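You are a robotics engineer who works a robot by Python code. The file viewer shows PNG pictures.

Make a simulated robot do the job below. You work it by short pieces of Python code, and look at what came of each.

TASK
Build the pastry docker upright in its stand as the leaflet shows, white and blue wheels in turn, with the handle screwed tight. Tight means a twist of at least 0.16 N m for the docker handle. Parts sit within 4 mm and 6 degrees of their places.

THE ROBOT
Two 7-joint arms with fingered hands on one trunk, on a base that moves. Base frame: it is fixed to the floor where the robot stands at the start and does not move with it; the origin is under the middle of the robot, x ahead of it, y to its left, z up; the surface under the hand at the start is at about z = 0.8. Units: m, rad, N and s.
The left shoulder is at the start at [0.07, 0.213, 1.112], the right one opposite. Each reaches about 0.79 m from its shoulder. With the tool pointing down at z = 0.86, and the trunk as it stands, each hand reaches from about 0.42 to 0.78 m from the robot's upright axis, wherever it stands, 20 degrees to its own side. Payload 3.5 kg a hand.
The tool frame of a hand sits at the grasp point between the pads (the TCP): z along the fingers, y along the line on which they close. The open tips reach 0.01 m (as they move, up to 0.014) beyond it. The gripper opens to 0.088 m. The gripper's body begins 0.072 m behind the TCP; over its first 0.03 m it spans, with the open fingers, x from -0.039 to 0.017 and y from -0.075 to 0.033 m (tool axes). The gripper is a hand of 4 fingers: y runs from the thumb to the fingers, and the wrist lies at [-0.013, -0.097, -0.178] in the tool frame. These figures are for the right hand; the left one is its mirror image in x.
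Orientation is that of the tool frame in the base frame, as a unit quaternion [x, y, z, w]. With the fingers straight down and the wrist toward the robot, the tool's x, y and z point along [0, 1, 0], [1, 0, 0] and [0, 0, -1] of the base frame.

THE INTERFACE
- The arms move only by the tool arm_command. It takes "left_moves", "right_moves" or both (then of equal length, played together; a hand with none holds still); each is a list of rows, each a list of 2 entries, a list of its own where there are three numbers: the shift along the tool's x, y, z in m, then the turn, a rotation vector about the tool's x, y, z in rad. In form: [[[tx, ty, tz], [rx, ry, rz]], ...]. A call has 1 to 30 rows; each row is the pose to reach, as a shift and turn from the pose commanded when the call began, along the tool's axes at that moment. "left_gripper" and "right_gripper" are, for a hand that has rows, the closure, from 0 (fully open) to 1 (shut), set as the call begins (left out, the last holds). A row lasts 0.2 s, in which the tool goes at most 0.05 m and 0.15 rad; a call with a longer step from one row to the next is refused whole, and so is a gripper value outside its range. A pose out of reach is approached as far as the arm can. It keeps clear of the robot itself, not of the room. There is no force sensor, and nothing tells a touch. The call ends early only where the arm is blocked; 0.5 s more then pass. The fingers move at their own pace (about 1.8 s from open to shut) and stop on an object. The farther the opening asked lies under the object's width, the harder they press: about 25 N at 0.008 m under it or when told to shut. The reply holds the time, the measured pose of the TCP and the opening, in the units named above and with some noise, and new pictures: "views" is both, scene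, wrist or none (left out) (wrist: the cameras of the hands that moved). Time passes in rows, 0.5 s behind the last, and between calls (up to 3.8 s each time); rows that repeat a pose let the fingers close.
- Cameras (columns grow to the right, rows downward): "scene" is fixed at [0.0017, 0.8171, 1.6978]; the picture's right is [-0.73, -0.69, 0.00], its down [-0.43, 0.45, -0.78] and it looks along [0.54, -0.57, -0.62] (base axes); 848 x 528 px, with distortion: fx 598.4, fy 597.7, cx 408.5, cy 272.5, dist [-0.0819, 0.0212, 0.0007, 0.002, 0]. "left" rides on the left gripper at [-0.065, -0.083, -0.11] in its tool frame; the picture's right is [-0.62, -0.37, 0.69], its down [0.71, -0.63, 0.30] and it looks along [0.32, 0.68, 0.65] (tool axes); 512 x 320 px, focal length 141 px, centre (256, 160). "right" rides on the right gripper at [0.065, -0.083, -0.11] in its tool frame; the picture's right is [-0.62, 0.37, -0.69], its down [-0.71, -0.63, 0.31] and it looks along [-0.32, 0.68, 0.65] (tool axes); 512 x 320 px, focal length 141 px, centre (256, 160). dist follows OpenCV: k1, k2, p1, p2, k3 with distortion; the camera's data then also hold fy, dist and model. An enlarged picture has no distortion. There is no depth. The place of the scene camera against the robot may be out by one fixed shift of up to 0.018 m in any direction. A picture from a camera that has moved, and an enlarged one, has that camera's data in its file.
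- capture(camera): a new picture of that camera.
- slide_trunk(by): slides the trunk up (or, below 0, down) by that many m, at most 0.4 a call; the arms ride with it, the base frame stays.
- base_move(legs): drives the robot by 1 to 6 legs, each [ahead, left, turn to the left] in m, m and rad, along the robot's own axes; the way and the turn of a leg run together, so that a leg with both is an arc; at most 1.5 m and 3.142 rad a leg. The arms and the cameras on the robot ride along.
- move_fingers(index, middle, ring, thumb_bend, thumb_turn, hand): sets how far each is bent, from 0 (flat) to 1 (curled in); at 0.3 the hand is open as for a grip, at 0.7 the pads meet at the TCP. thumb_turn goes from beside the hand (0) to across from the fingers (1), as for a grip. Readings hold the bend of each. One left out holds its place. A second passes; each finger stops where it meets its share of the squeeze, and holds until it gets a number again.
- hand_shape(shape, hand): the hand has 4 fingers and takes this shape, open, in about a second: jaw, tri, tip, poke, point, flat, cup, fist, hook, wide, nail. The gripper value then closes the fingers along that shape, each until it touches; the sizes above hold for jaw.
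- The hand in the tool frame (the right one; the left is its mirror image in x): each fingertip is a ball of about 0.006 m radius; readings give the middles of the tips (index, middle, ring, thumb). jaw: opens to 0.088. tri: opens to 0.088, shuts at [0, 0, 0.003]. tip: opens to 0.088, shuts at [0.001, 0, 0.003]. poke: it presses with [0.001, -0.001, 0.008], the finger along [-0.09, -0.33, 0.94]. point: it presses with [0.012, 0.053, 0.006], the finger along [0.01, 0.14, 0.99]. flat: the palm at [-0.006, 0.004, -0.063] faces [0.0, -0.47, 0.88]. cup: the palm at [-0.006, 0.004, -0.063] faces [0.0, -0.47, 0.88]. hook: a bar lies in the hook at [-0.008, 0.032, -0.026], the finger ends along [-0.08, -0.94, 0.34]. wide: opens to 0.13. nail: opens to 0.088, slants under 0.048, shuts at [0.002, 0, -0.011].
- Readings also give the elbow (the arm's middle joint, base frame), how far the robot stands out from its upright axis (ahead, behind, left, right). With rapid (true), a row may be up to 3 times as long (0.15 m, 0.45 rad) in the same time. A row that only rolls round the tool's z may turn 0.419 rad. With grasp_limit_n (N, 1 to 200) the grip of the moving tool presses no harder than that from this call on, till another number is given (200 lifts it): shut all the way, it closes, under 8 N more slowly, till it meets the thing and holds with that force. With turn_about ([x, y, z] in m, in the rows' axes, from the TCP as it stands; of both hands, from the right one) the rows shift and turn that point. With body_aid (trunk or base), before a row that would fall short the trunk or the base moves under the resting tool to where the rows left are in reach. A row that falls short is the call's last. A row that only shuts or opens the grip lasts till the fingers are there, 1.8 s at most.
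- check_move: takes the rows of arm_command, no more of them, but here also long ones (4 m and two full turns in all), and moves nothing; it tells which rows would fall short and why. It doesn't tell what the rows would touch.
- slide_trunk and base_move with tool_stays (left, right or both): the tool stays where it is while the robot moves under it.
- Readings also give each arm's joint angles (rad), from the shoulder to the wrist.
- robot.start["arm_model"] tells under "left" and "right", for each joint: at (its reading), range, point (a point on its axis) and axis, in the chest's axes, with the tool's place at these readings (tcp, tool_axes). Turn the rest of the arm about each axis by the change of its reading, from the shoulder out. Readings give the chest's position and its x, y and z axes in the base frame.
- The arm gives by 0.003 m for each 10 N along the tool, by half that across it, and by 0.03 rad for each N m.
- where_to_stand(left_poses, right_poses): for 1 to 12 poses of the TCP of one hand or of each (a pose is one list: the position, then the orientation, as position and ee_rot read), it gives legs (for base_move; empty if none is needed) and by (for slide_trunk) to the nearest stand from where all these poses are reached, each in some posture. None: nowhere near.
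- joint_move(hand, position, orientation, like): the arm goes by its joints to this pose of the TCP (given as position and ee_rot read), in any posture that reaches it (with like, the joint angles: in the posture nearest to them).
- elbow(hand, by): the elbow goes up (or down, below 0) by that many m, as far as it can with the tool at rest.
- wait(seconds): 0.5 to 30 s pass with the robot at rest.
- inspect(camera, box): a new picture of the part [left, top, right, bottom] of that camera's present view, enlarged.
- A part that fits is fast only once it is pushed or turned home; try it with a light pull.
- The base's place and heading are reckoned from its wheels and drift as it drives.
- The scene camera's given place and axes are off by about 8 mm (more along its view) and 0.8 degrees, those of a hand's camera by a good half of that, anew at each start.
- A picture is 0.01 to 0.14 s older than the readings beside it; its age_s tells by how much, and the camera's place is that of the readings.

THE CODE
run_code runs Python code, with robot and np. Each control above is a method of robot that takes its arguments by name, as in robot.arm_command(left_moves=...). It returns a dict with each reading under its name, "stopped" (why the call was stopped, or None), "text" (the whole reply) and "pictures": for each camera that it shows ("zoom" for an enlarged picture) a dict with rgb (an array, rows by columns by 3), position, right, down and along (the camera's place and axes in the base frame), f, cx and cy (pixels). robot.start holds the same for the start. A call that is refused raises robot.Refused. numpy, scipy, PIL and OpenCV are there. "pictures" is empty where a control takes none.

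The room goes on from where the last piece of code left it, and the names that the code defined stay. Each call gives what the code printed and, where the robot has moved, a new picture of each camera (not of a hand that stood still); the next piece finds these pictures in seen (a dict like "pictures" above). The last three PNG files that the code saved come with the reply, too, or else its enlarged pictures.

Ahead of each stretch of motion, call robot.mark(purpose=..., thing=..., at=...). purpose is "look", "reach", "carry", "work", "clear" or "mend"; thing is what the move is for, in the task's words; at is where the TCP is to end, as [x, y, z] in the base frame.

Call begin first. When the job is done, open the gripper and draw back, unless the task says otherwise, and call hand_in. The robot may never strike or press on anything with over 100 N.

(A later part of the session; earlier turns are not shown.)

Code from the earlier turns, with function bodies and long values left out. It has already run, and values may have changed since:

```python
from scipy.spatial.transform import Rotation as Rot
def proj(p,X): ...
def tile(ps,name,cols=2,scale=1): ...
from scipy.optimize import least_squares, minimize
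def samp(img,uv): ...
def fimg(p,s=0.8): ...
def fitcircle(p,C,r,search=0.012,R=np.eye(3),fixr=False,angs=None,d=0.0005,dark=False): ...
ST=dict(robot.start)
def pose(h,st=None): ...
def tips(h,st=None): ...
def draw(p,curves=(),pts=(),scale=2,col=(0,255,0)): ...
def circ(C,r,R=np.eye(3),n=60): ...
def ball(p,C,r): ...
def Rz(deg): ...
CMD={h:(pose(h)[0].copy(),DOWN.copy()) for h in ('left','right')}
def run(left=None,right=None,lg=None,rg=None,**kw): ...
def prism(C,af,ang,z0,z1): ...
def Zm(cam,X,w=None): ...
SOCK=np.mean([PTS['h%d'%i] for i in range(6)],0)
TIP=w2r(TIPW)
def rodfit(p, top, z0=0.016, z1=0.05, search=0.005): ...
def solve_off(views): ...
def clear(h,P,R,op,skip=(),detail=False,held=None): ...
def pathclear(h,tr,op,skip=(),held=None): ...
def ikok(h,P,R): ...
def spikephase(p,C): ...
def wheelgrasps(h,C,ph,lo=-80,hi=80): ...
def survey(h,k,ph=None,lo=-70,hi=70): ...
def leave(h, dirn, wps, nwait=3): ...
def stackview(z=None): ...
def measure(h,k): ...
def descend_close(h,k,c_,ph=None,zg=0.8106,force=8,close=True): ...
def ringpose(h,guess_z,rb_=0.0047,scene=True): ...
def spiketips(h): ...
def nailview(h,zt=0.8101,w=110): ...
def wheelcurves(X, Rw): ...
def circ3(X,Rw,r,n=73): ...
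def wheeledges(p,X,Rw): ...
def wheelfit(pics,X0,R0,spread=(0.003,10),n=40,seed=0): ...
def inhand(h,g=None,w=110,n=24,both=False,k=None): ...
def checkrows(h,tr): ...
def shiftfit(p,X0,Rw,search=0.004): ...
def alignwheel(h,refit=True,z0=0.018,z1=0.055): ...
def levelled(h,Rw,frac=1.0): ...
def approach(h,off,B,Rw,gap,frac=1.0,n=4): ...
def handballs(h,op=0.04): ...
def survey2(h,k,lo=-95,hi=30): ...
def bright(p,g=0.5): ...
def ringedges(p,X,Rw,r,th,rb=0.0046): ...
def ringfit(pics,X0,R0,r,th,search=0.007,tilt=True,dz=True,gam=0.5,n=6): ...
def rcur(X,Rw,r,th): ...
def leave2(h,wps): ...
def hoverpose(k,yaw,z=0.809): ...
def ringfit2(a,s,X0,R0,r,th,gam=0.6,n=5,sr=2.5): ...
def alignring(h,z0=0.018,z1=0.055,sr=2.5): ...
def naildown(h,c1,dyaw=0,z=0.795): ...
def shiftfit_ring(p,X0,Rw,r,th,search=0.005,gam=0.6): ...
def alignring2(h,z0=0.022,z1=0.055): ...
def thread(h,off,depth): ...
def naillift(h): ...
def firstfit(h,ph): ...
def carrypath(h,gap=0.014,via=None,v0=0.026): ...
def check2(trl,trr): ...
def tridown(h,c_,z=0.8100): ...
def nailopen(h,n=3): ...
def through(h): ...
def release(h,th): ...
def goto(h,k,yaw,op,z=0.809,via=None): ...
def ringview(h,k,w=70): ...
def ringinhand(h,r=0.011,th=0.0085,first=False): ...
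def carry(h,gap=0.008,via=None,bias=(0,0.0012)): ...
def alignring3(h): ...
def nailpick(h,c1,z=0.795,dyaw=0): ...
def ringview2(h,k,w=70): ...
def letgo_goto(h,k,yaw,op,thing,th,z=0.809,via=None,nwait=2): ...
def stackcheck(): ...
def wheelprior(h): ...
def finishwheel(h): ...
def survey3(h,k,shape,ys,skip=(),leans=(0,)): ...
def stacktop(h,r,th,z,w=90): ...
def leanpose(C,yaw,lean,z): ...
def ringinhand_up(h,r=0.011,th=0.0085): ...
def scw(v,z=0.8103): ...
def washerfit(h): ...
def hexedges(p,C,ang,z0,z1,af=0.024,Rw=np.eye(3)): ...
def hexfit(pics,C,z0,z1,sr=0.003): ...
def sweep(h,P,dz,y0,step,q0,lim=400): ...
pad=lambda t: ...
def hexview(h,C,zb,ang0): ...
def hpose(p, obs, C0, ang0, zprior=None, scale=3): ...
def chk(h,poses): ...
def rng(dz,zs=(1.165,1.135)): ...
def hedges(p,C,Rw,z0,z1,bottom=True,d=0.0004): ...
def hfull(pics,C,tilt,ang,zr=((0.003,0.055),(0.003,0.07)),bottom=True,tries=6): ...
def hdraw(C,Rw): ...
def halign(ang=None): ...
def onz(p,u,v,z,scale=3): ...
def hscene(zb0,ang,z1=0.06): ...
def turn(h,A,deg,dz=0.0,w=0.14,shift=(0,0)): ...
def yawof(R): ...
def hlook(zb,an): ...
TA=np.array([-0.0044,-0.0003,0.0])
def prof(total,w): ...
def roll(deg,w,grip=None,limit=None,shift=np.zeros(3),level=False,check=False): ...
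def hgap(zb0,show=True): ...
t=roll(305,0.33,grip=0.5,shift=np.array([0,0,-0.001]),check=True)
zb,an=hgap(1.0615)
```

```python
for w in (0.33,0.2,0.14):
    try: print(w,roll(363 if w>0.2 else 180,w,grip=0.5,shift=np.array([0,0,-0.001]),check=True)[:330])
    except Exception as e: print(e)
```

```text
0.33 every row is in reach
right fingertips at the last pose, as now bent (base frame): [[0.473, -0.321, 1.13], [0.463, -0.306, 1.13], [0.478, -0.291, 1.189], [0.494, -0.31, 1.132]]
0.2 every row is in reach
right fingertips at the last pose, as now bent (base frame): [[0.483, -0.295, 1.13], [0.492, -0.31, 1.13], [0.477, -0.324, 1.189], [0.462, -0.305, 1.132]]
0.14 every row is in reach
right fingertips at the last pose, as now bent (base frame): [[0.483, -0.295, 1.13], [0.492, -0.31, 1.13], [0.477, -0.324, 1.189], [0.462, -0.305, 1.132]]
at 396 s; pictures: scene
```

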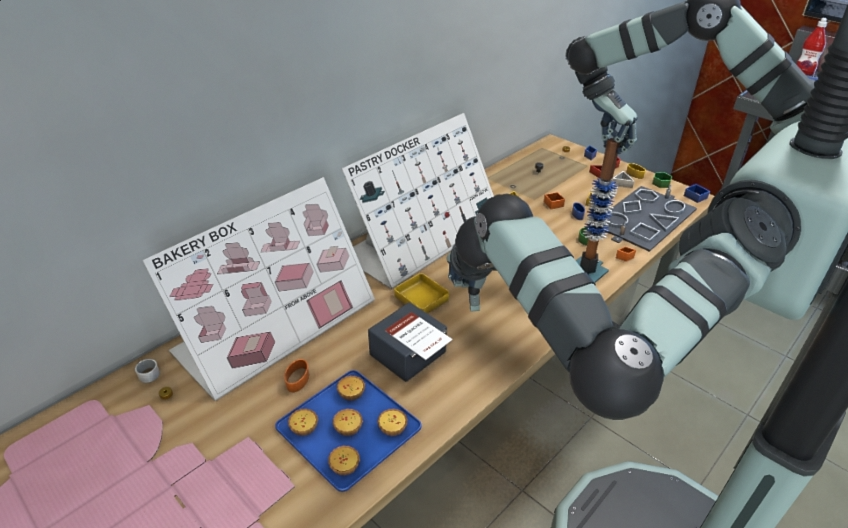

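```python
def cycle(back,fwd,limit=9,w=0.26,dz=-0.001,shift=(0,0),show=True):
    global zb,an
    sh=np.array([shift[0],shift[1],dz])
    t=roll(back,0.34,grip=0.5,shift=sh,check=True)
    if not t.startswith('every'): print(t); return
    r=roll(back,0.34,grip=0.5,limit=200,shift=sh)
    if r['stopped'] or abs(Rot.from_matrix(pose('right')[1]@CMD['right'][1].T).magnitude())>0.03: print('return fell short'); return
    zb,an=hgap(zb,show=False)
    if fwd:
        t=roll(-fwd,w,check=True)
        if not t.startswith('every'): print(t); return
        r=roll(-fwd,w,grip=1.0,limit=limit)
        zb,an=hgap(zb-0.001*fwd/360,show=show)
    return r
r=cycle(363,363)
```

```text
22 rows
right t 401.9 pos [ 0.4774 -0.3118  1.1346] err mm [-2.1  0.5  2. ] rot mrad [-0.4  5.6  2. ] w 0.0438 chest z 1.2569
  q [2.445, -0.087, -0.037, 1.518, -0.557, -1.569, -2.738] tips [[0.0079, 0.0281, 0.0041], [-0.0081, 0.0277, 0.0039], [-0.0214, -0.0048, -0.0469], [-0.0008, -0.0288, 0.0021]]
washer off mm [-0.9  0.8] side 0.36 bottom z 1.0618 hex 31.0 score 6.7
yaw -171.9 flat rel -7.1 axis in tool [-4.4 -1. ]
28 rows
right t 409.6 pos [ 0.4786 -0.3126  1.1347] err mm [-0.7 -0.3  2.1] rot mrad [-0.1  2.8  1.8] w 0.0134 chest z 1.2569
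  q [2.337, -0.143, 0.244, 1.381, 1.22, -1.614, 2.108] tips [[0.0076, 0.007, 0.0027], [-0.0084, 0.0153, 0.0039], [-0.021, -0.0023, -0.0543], [-0.0001, -0.0157, 0.0015]]
washer off mm [1.4 1.8] side -0.07 bottom z 1.0602 hex 25.2 score 6.6
yaw -174.9 flat rel -9.9 axis in tool [-5.4  0.6]
at 410 s; pictures: scene, a.png
```

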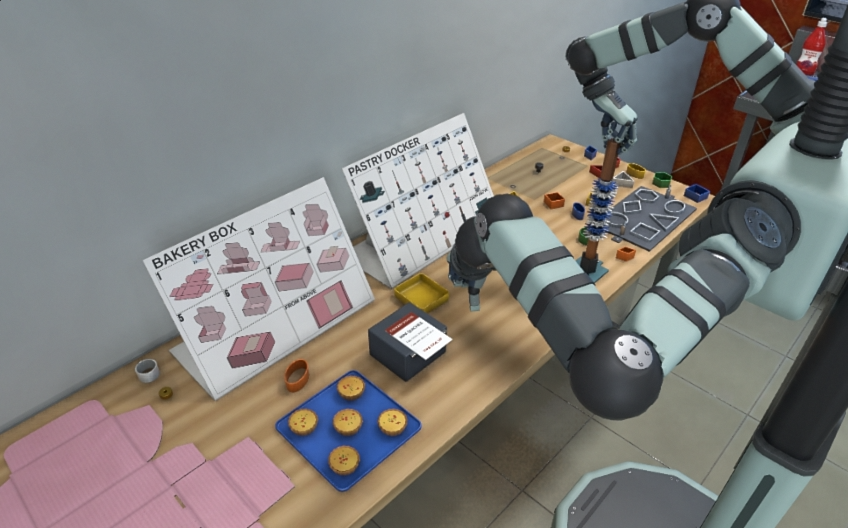

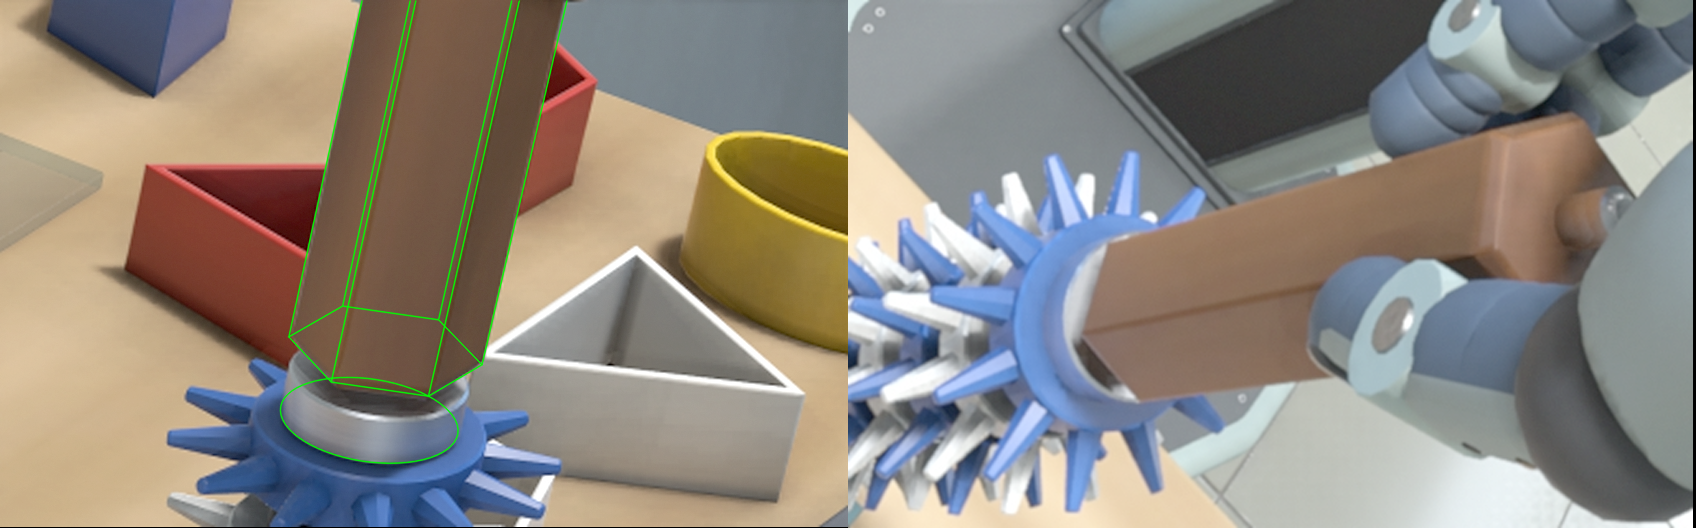

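```python
r=cycle(358,360,dz=-0.0012)
```

```text
22 rows
right t 416.6 pos [ 0.4785 -0.3118  1.1334] err mm [-0.7  0.5  2. ] rot mrad [2.6 8.6 1.4] w 0.044 chest z 1.2569
  q [2.442, -0.038, 0.003, 1.524, -0.482, -1.567, -2.707] tips [[0.0066, 0.0294, 0.0029], [-0.009, 0.0282, 0.0027], [-0.0217, -0.0063, -0.046], [-0.0001, -0.0283, 0.0037]]
washer off mm [-0.2  0.8] side -0.20 bottom z 1.0600 hex 28.8 score 6.5
yaw -176.9 flat rel -4.3 axis in tool [-4.3  0.4]
27 rows
right t 423.5 pos [ 0.4784 -0.3181  1.1335] err mm [-0.8 -5.8  2.1] rot mrad [-7.  -1.6 -7.1] w 0.0 chest z 1.2553
  q [2.334, -0.115, 0.262, 1.379, 1.23, -1.602, 2.147] tips [[0.006, 0.0004, 0.0027], [-0.0084, 0.0009, 0.0016], [-0.0215, -0.0041, -0.0554], [0.0003, -0.0038, 0.0011]]
washer off mm [-2.  -3.7] side -0.49 bottom z 1.0585 hex 51.7 score 7.3
yaw -177.4 flat rel 19.1 axis in tool [-11.3   0.6]
at 423 s; pictures: scene, right, a.png
```

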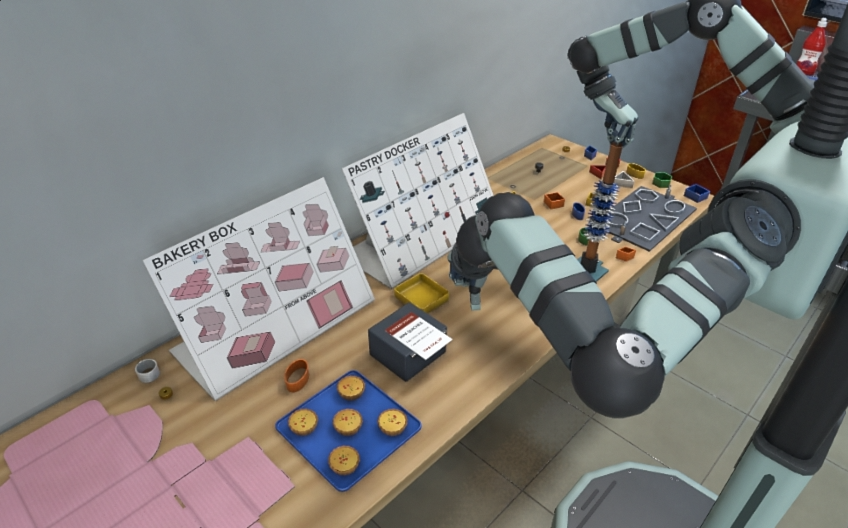

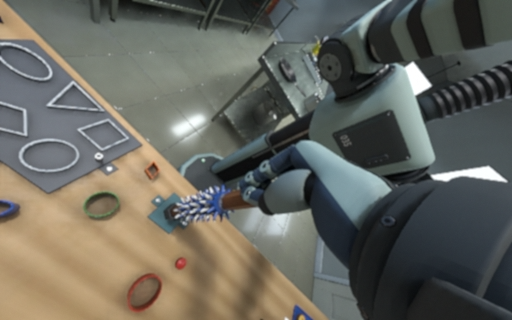

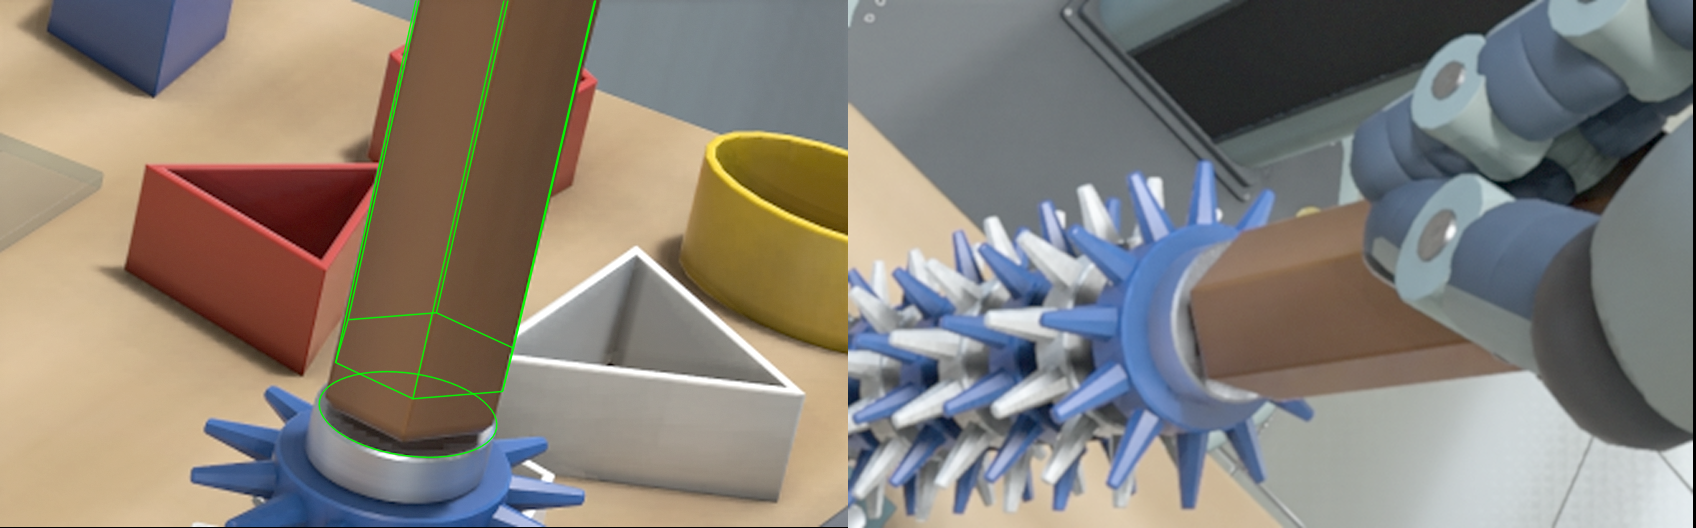

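```python
P,R=pose('right')
s1=Zm('scene',TIP+[0,0,0.06],80); s2=Zm('scene',[SOCK[0],SOCK[1],0.86],80); s3=Zm('scene',[SOCK[0],SOCK[1],0.98],220)
tile([draw(bright(s1,0.7),prism(TIP,0.024,51,1.059,1.149),list(tips('right')),1),draw(bright(s2,0.7),[],[],1),draw(s3,[[SOCK,TIP+[0,0,0.08]]],[],1)],'a.png')
print(r['text'])
```

```text
time_s: 423.5
left_position: [0.4401, 0.218, 1.0707]
left_ee_rot: [0.907, 0.421, 0.0, -0.002]
left_gripper_width: 0.0416
left_shape: nail
left_bend: [0.58, 0.93, 0.95, 0.38, 1.0]
left_fingertips: [[-0.0009, 0.027, -0.0103], [0.0073, -0.0032, -0.0387], [0.0212, -0.0057, -0.0465], [0.0, -0.028, -0.0106]]
left_joint angles: [2.108, 1.667, 1.299, 2.133, 1.176, -0.213, -1.698]
left_elbow: [0.1273, 0.3837, 1.2496]
right_position: [0.4784, -0.3181, 1.1335]
right_ee_rot: [0.723, -0.691, 0.003, 0.002]
right_gripper_width: 0.0
right_shape: tri
right_bend: [0.7, 0.72, 1.0, 0.69, 1.0]
right_fingertips: [[0.006, 0.0004, 0.0027], [-0.0084, 0.0009, 0.0016], [-0.0215, -0.0041, -0.0554], [0.0003, -0.0038, 0.0011]]
right_joint angles: [2.334, -0.115, 0.262, 1.379, 1.23, -1.602, 2.147]
right_elbow: [0.3455, -0.3018, 1.441]
right joints allow a turn about the tool's z of: [0.698, -0.524]
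trunk travel left (down, up): [-0.82, 0.02]
robot x, y, heading: [0.0508, -0.1303, -0.015]
stands out: [0.591, 0.265, 0.572, 0.273]
chest position: [0.0515, -0.127, 1.2553]
chest axes: [[0.9999, -0.0102, -0.0037], [0.0102, 0.9999, 0.0008], [0.0037, -0.0008, 1.0]]
at 423 s; pictures: a.png
```

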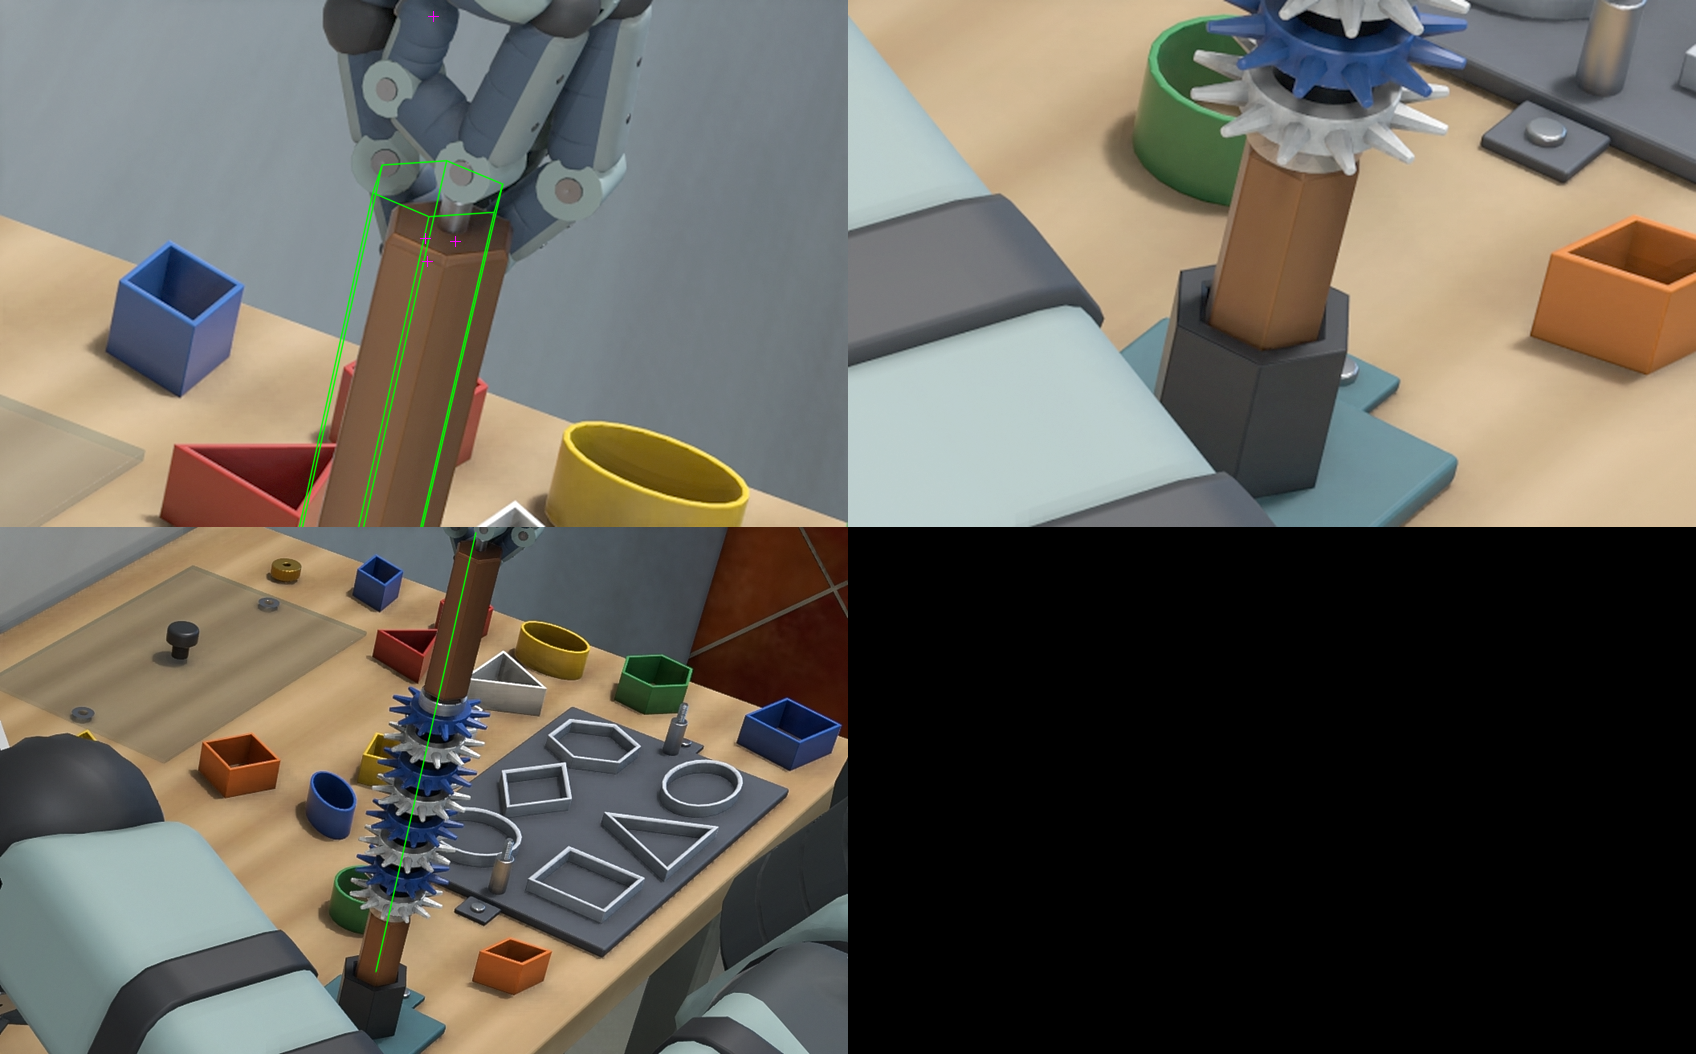

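```python
robot.mark(purpose='mend',thing='loose handle',at=[float(TIP[0]),float(TIP[1]),1.133])
r=run(right=[CMD['right']],rg=0.48,grasp_limit_n=200)
zb,an=hgap(1.059)
```

```text
right t 424.7 pos [ 0.4777 -0.3122  1.1323] err mm [-1.5  0.1  0.9] rot mrad [2.7 5.7 1.4] w 0.0452 chest z 1.2562
  q [2.33, -0.119, 0.264, 1.377, 1.229, -1.609, 2.143] tips [[0.0077, 0.029, 0.0036], [-0.0061, 0.0291, 0.0022], [-0.0211, -0.0062, -0.0463], [0.0006, -0.0294, 0.0029]]
washer off mm [-0.9  1.6] side -0.08 bottom z 1.0593 hex 52.4 score 8.3
yaw -176.9 flat rel 19.3 axis in tool [-4.7 -0.3]
at 425 s; pictures: scene, right, a.png
```

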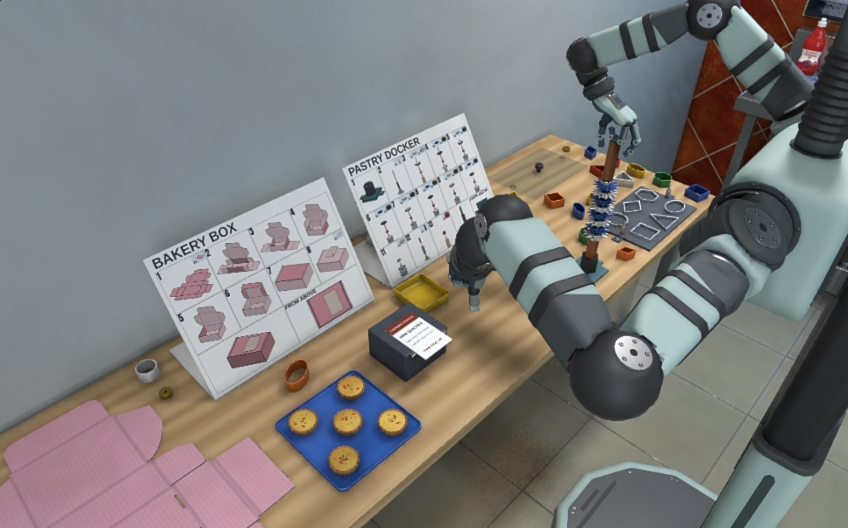

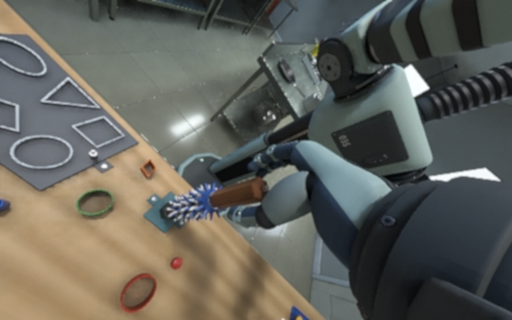

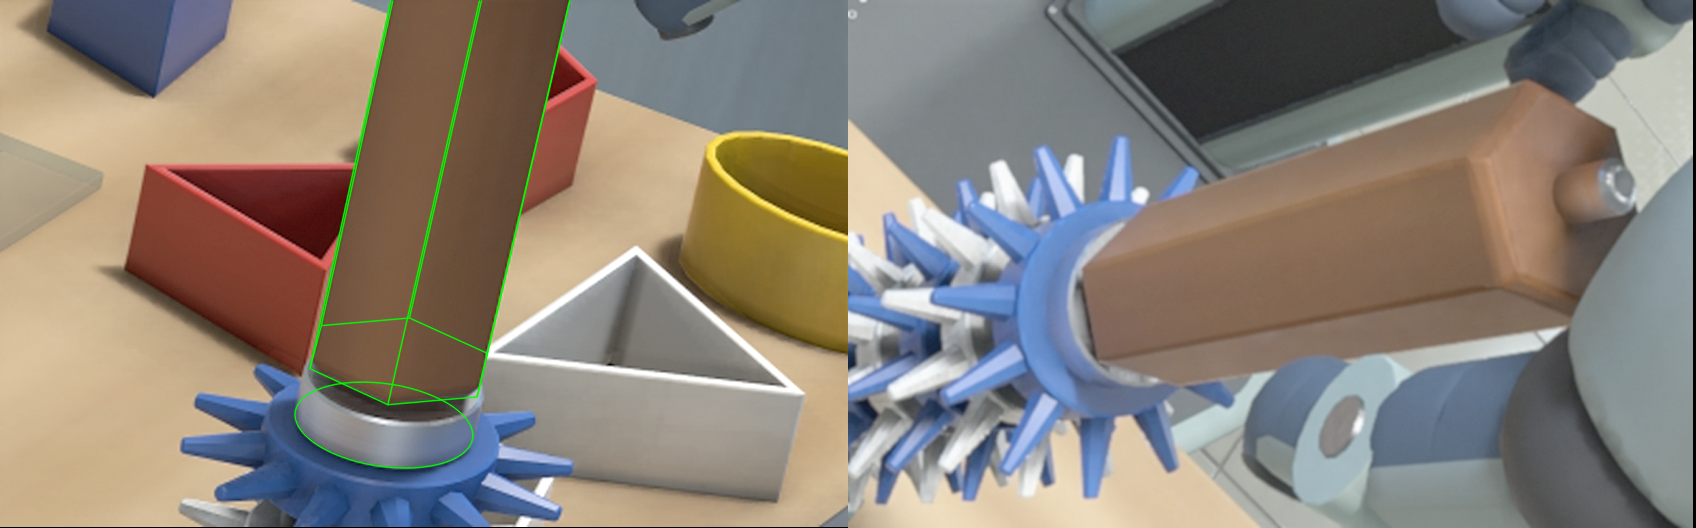

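```python
robot.mark(purpose='work',thing='loose handle',at=[float(TIP[0]),float(TIP[1]),1.132])
sh=CMD['right'][1]@TA; TA=np.zeros(3); print(sh)
r=cycle(322,0,dz=-0.0006,shift=sh[:2])
P,R=pose('right'); a=Zm('right',P+R@[0,0,0.02],90)
Cq=np.array([TIP[0],TIP[1],zb-0.0005])
pin,r_,sc2=fitcircle(a,Cq+[0,0,0.0982],0.002,0.004,fixr=True); print('pin in tool',np.round(R.T@(pin-P)*1e3,1))
s=Zm('scene',TIP+[0,0,0.06],70)
tile([draw(bright(a,0.6),hdraw(Cq,Rz(an))+[circ(pin,0.002)],[],1.65),draw(bright(s,0.7),hdraw(Cq,Rz(an))+[ball(s,t,0.006) for t in tips('right')[[0,1,3]]],[],1)],'a.png')
```

```text
[0.0001 0.0044 0.    ]
20 rows
right t 429.6 pos [ 0.4779 -0.3072  1.1326] err mm [-1.3  0.7  1.8] rot mrad [-0.1  4.5  3.2] w 0.0446 chest z 1.2567
  q [2.459, 0.291, 0.216, 1.607, -0.194, -1.405, -2.274] tips [[0.0077, 0.0283, 0.0026], [-0.0066, 0.0276, 0.0029], [-0.0211, -0.0062, -0.0463], [0.0006, -0.0294, 0.0029]]
washer off mm [-0.8  1.5] side -0.06 bottom z 1.0592 hex 52.4 score 8.3
yaw 145.2 flat rel -2.8 axis in tool [0.2 0.1]
pin in tool [  1.6   0.5 -24.3]
at 430 s; pictures: scene, right, a.png
```

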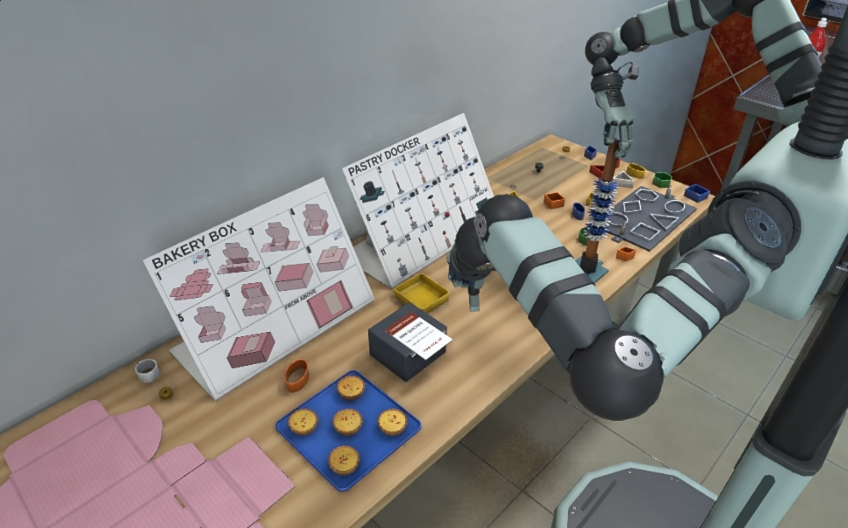

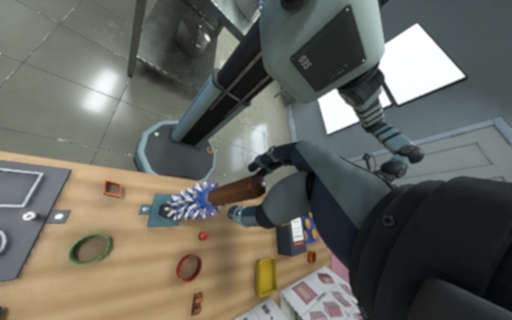

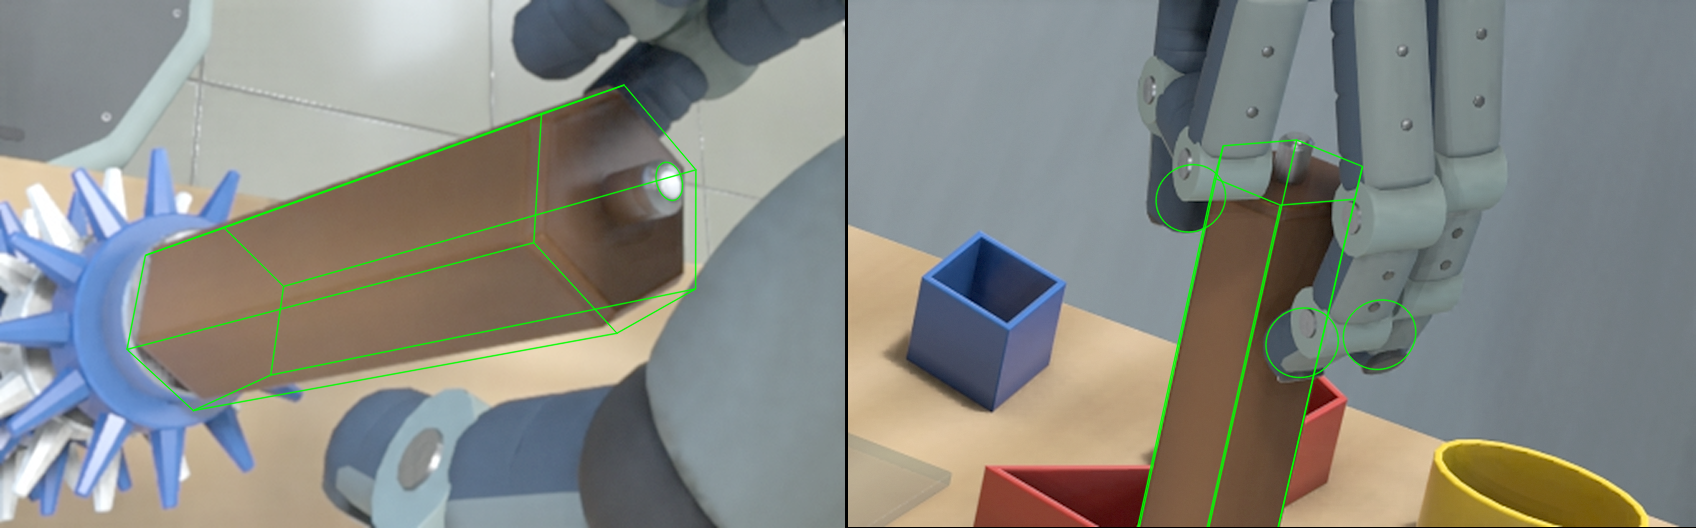

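```python
def gripok():
    t=np.array(ST['right_fingertips']); return min(t[0,1],t[1,1])-t[3,1]>0.0225
r=roll(-160,0.24,grip=1.0,limit=10)
zb,an=hgap(zb-0.0005,show=not gripok())
if gripok():
    r=roll(-160,0.24)
    zb,an=hgap(zb-0.0005)
```

```text
15 rows
right t 433.9 pos [ 0.4789 -0.3109  1.1339] err mm [-0.3 -3.   3.1] rot mrad [ 0.5 -7.2 -2. ] w 0.007 chest z 1.257
  q [2.852, 0.241, 0.483, 2.381, 0.67, 0.042, 0.377] tips [[0.0064, 0.0039, 0.0014], [-0.0078, 0.0058, 0.0018], [-0.021, -0.0041, -0.0547], [-0.0016, -0.0014, -0.0017]]
washer off mm [ 0.7 -2.7] side -0.55 bottom z 1.0575 hex 52.3 score 5.2
yaw -15.1 flat rel -22.5 axis in tool [ 2.9 -2.8]
at 434 s; pictures: scene, right, a.png
```

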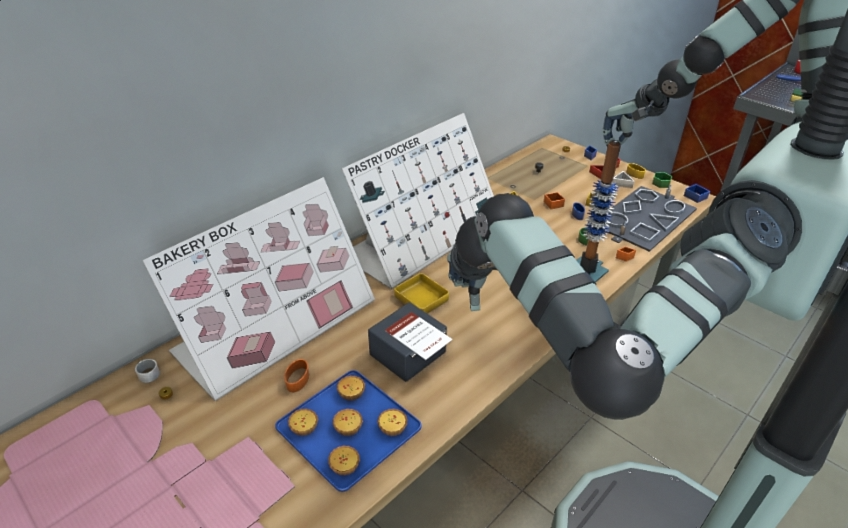

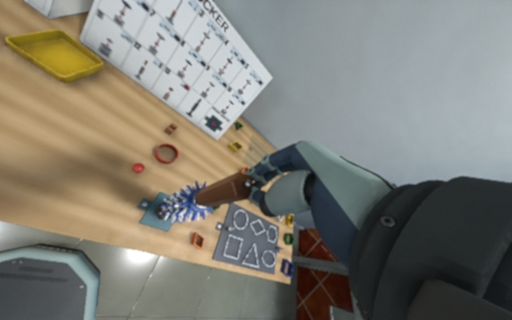

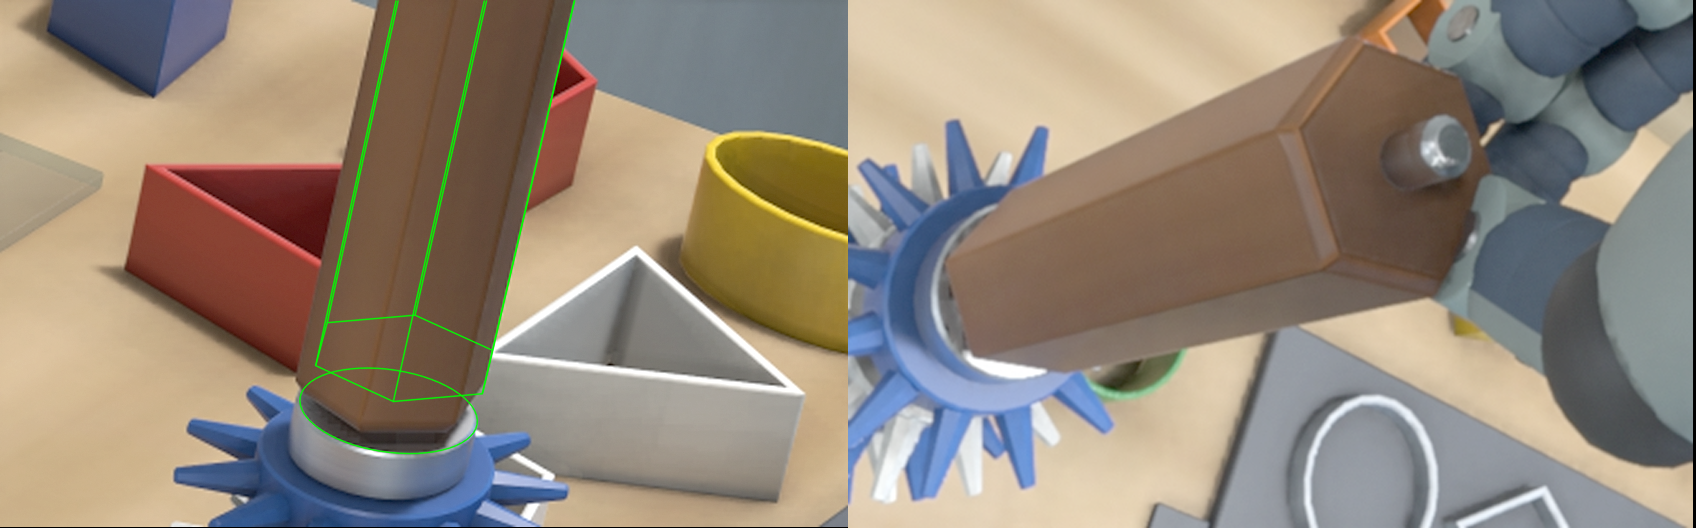

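```python
robot.mark(purpose='mend',thing='loose handle',at=[float(TIP[0]),float(TIP[1]),1.132])
r=run(right=[CMD['right']],rg=0.5,grasp_limit_n=200)
zb,an=hgap(1.059,show=False)
P,R=pose('right'); a=Zm('right',P+R@[0,0,0.04],90); s=Zm('scene',TIP+[0,0,-0.014],24); s2=Zm('scene',[SOCK[0],SOCK[1],0.86],80)
Cq=np.array([TIP[0],TIP[1],zb-0.0005])
tile([draw(bright(a,0.6),hdraw(Cq,Rz(an)),[],1.65),draw(bright(s,0.6),[],[],1),draw(bright(s2,0.7),[],[],1)],'a.png')
```

```text
right t 435.1 pos [ 0.4781 -0.3069  1.1323] err mm [-1.1  1.   1.5] rot mrad [-1.6 -1.2  2.4] w 0.0445 chest z 1.2568
  q [2.848, 0.234, 0.487, 2.377, 0.667, 0.037, 0.377] tips [[0.0079, 0.026, 0.0028], [-0.0082, 0.0275, 0.0034], [-0.0217, -0.0058, -0.0466], [0.0002, -0.0301, 0.0024]]
washer off mm [-0.7  1.2] side 0.43 bottom z 1.0593 hex 42.2 score 6.4
yaw -14.9 flat rel 27.1 axis in tool [-0.5 -0.7]
at 435 s; pictures: scene, right, a.png
```

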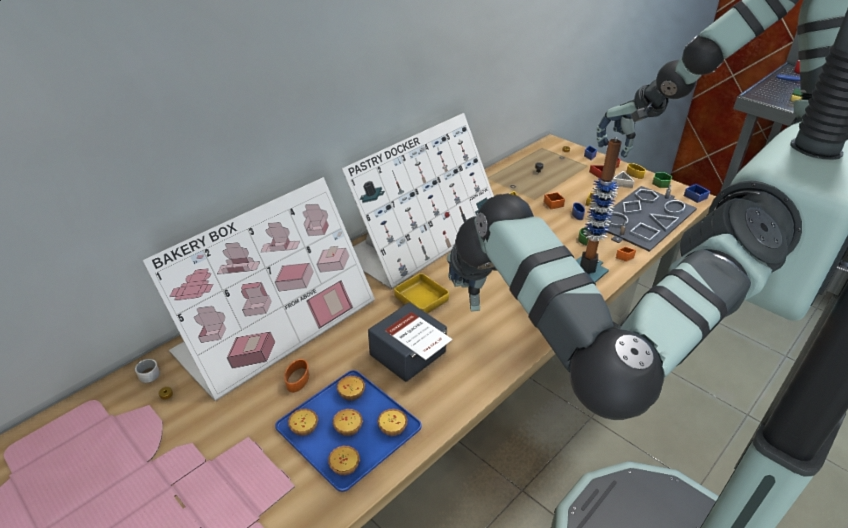

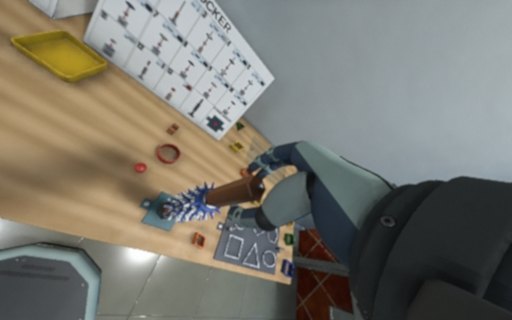

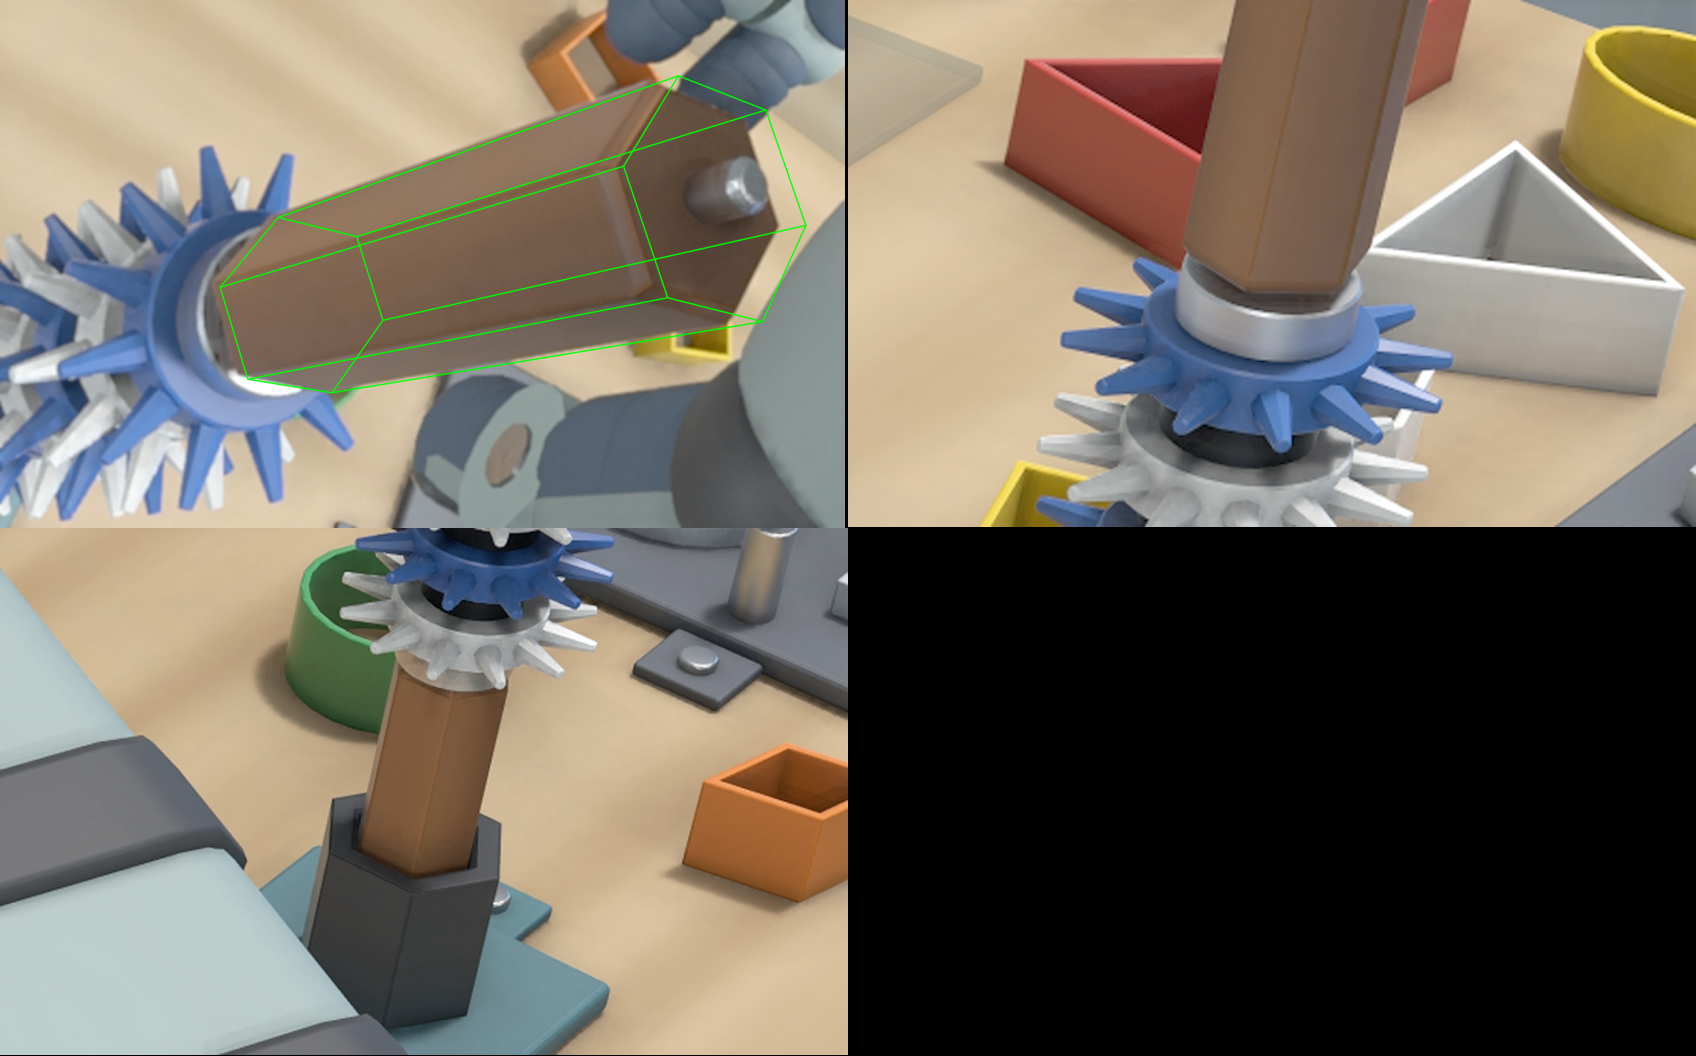

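```python
robot.mark(purpose='work',thing='loose handle',at=[float(TIP[0]),float(TIP[1]),1.132])
r=roll(34,0.2)
r=run(right=[CMD['right']],rg=1.0,grasp_limit_n=24)
zb,an=hgap(zb)
```

```text
5 rows
right t 436.7 pos [ 0.478  -0.3069  1.1328] err mm [-1.2  1.   2. ] rot mrad [0.  0.  6.6] w 0.0442 chest z 1.2568
  q [2.868, 0.567, 0.353, 2.354, 0.422, 0.021, -0.464] tips [[0.0079, 0.026, 0.0028], [-0.0082, 0.0275, 0.0034], [-0.0217, -0.0058, -0.0466], [0.001, -0.029, 0.0021]]
right t 438.4 pos [ 0.4781 -0.3066  1.1328] err mm [-1.1  1.3  2. ] rot mrad [0. 0. 5.] w 0.0202 chest z 1.2568
  q [2.868, 0.565, 0.353, 2.354, 0.424, 0.021, -0.463] tips [[0.0067, 0.0155, 0.0032], [-0.008, 0.0124, 0.003], [-0.0207, -0.006, -0.0479], [0.0003, -0.0186, 0.0025]]
washer off mm [-1.3  0.9] side 0.41 bottom z 1.0594 hex 42.3 score 6.4
yaw 19.3 flat rel -7.0 axis in tool [-0.4 -0.9]
at 438 s; pictures: scene, right, a.png
```

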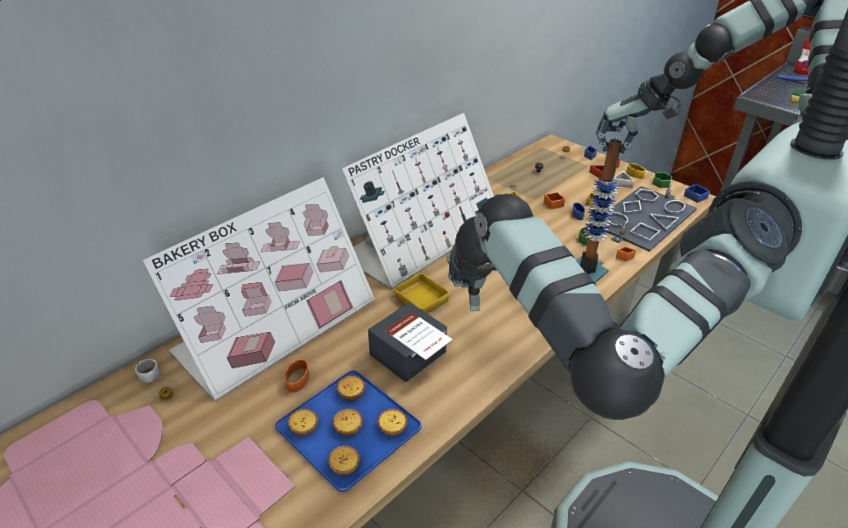

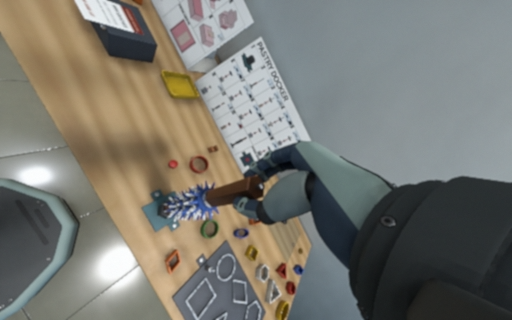

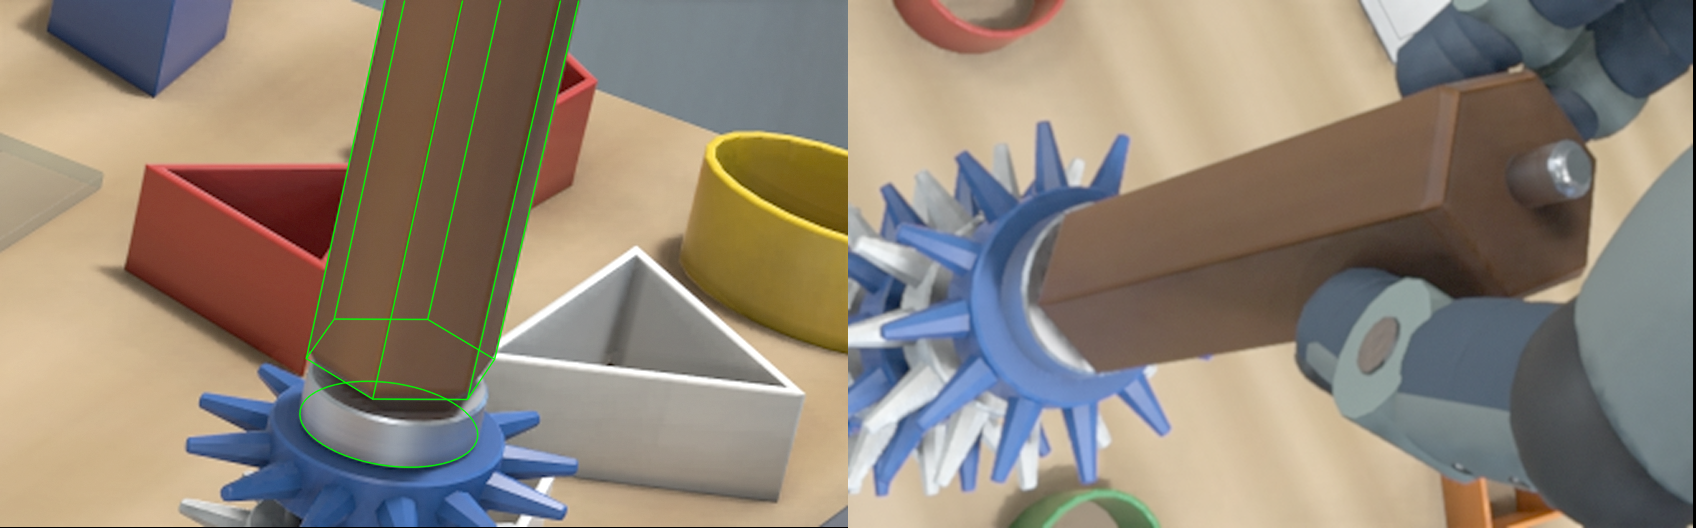

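```python
def tight(deg):
    global zb,an
    c=CMD['right']; n=max(3,int(abs(deg)/4.5)); tr=[(c[0],Rz(deg*(i+1)/n)@c[1]) for i in range(n)]
    r=run(right=tr); zb,an=hgap(zb); return r
r=tight(-20)
```

```text
right t 439.9 pos [ 0.4776 -0.3073  1.1326] err mm [-1.6  0.6  1.8] rot mrad [0.  0.  0.5] w 0.0156 chest z 1.2568
  q [2.866, 0.368, 0.424, 2.389, 0.559, 0.08, 0.042] tips [[0.0069, 0.0136, 0.0029], [-0.0092, 0.011, 0.002], [-0.0206, -0.004, -0.0548], [-0.0011, -0.0161, 0.0018]]
washer off mm [-1.2  2. ] side 0.37 bottom z 1.0598 hex 38.3 score 6.4
yaw -1.0 flat rel 9.3 axis in tool [-0.  -0.2]
at 440 s; pictures: scene, right, a.png
```

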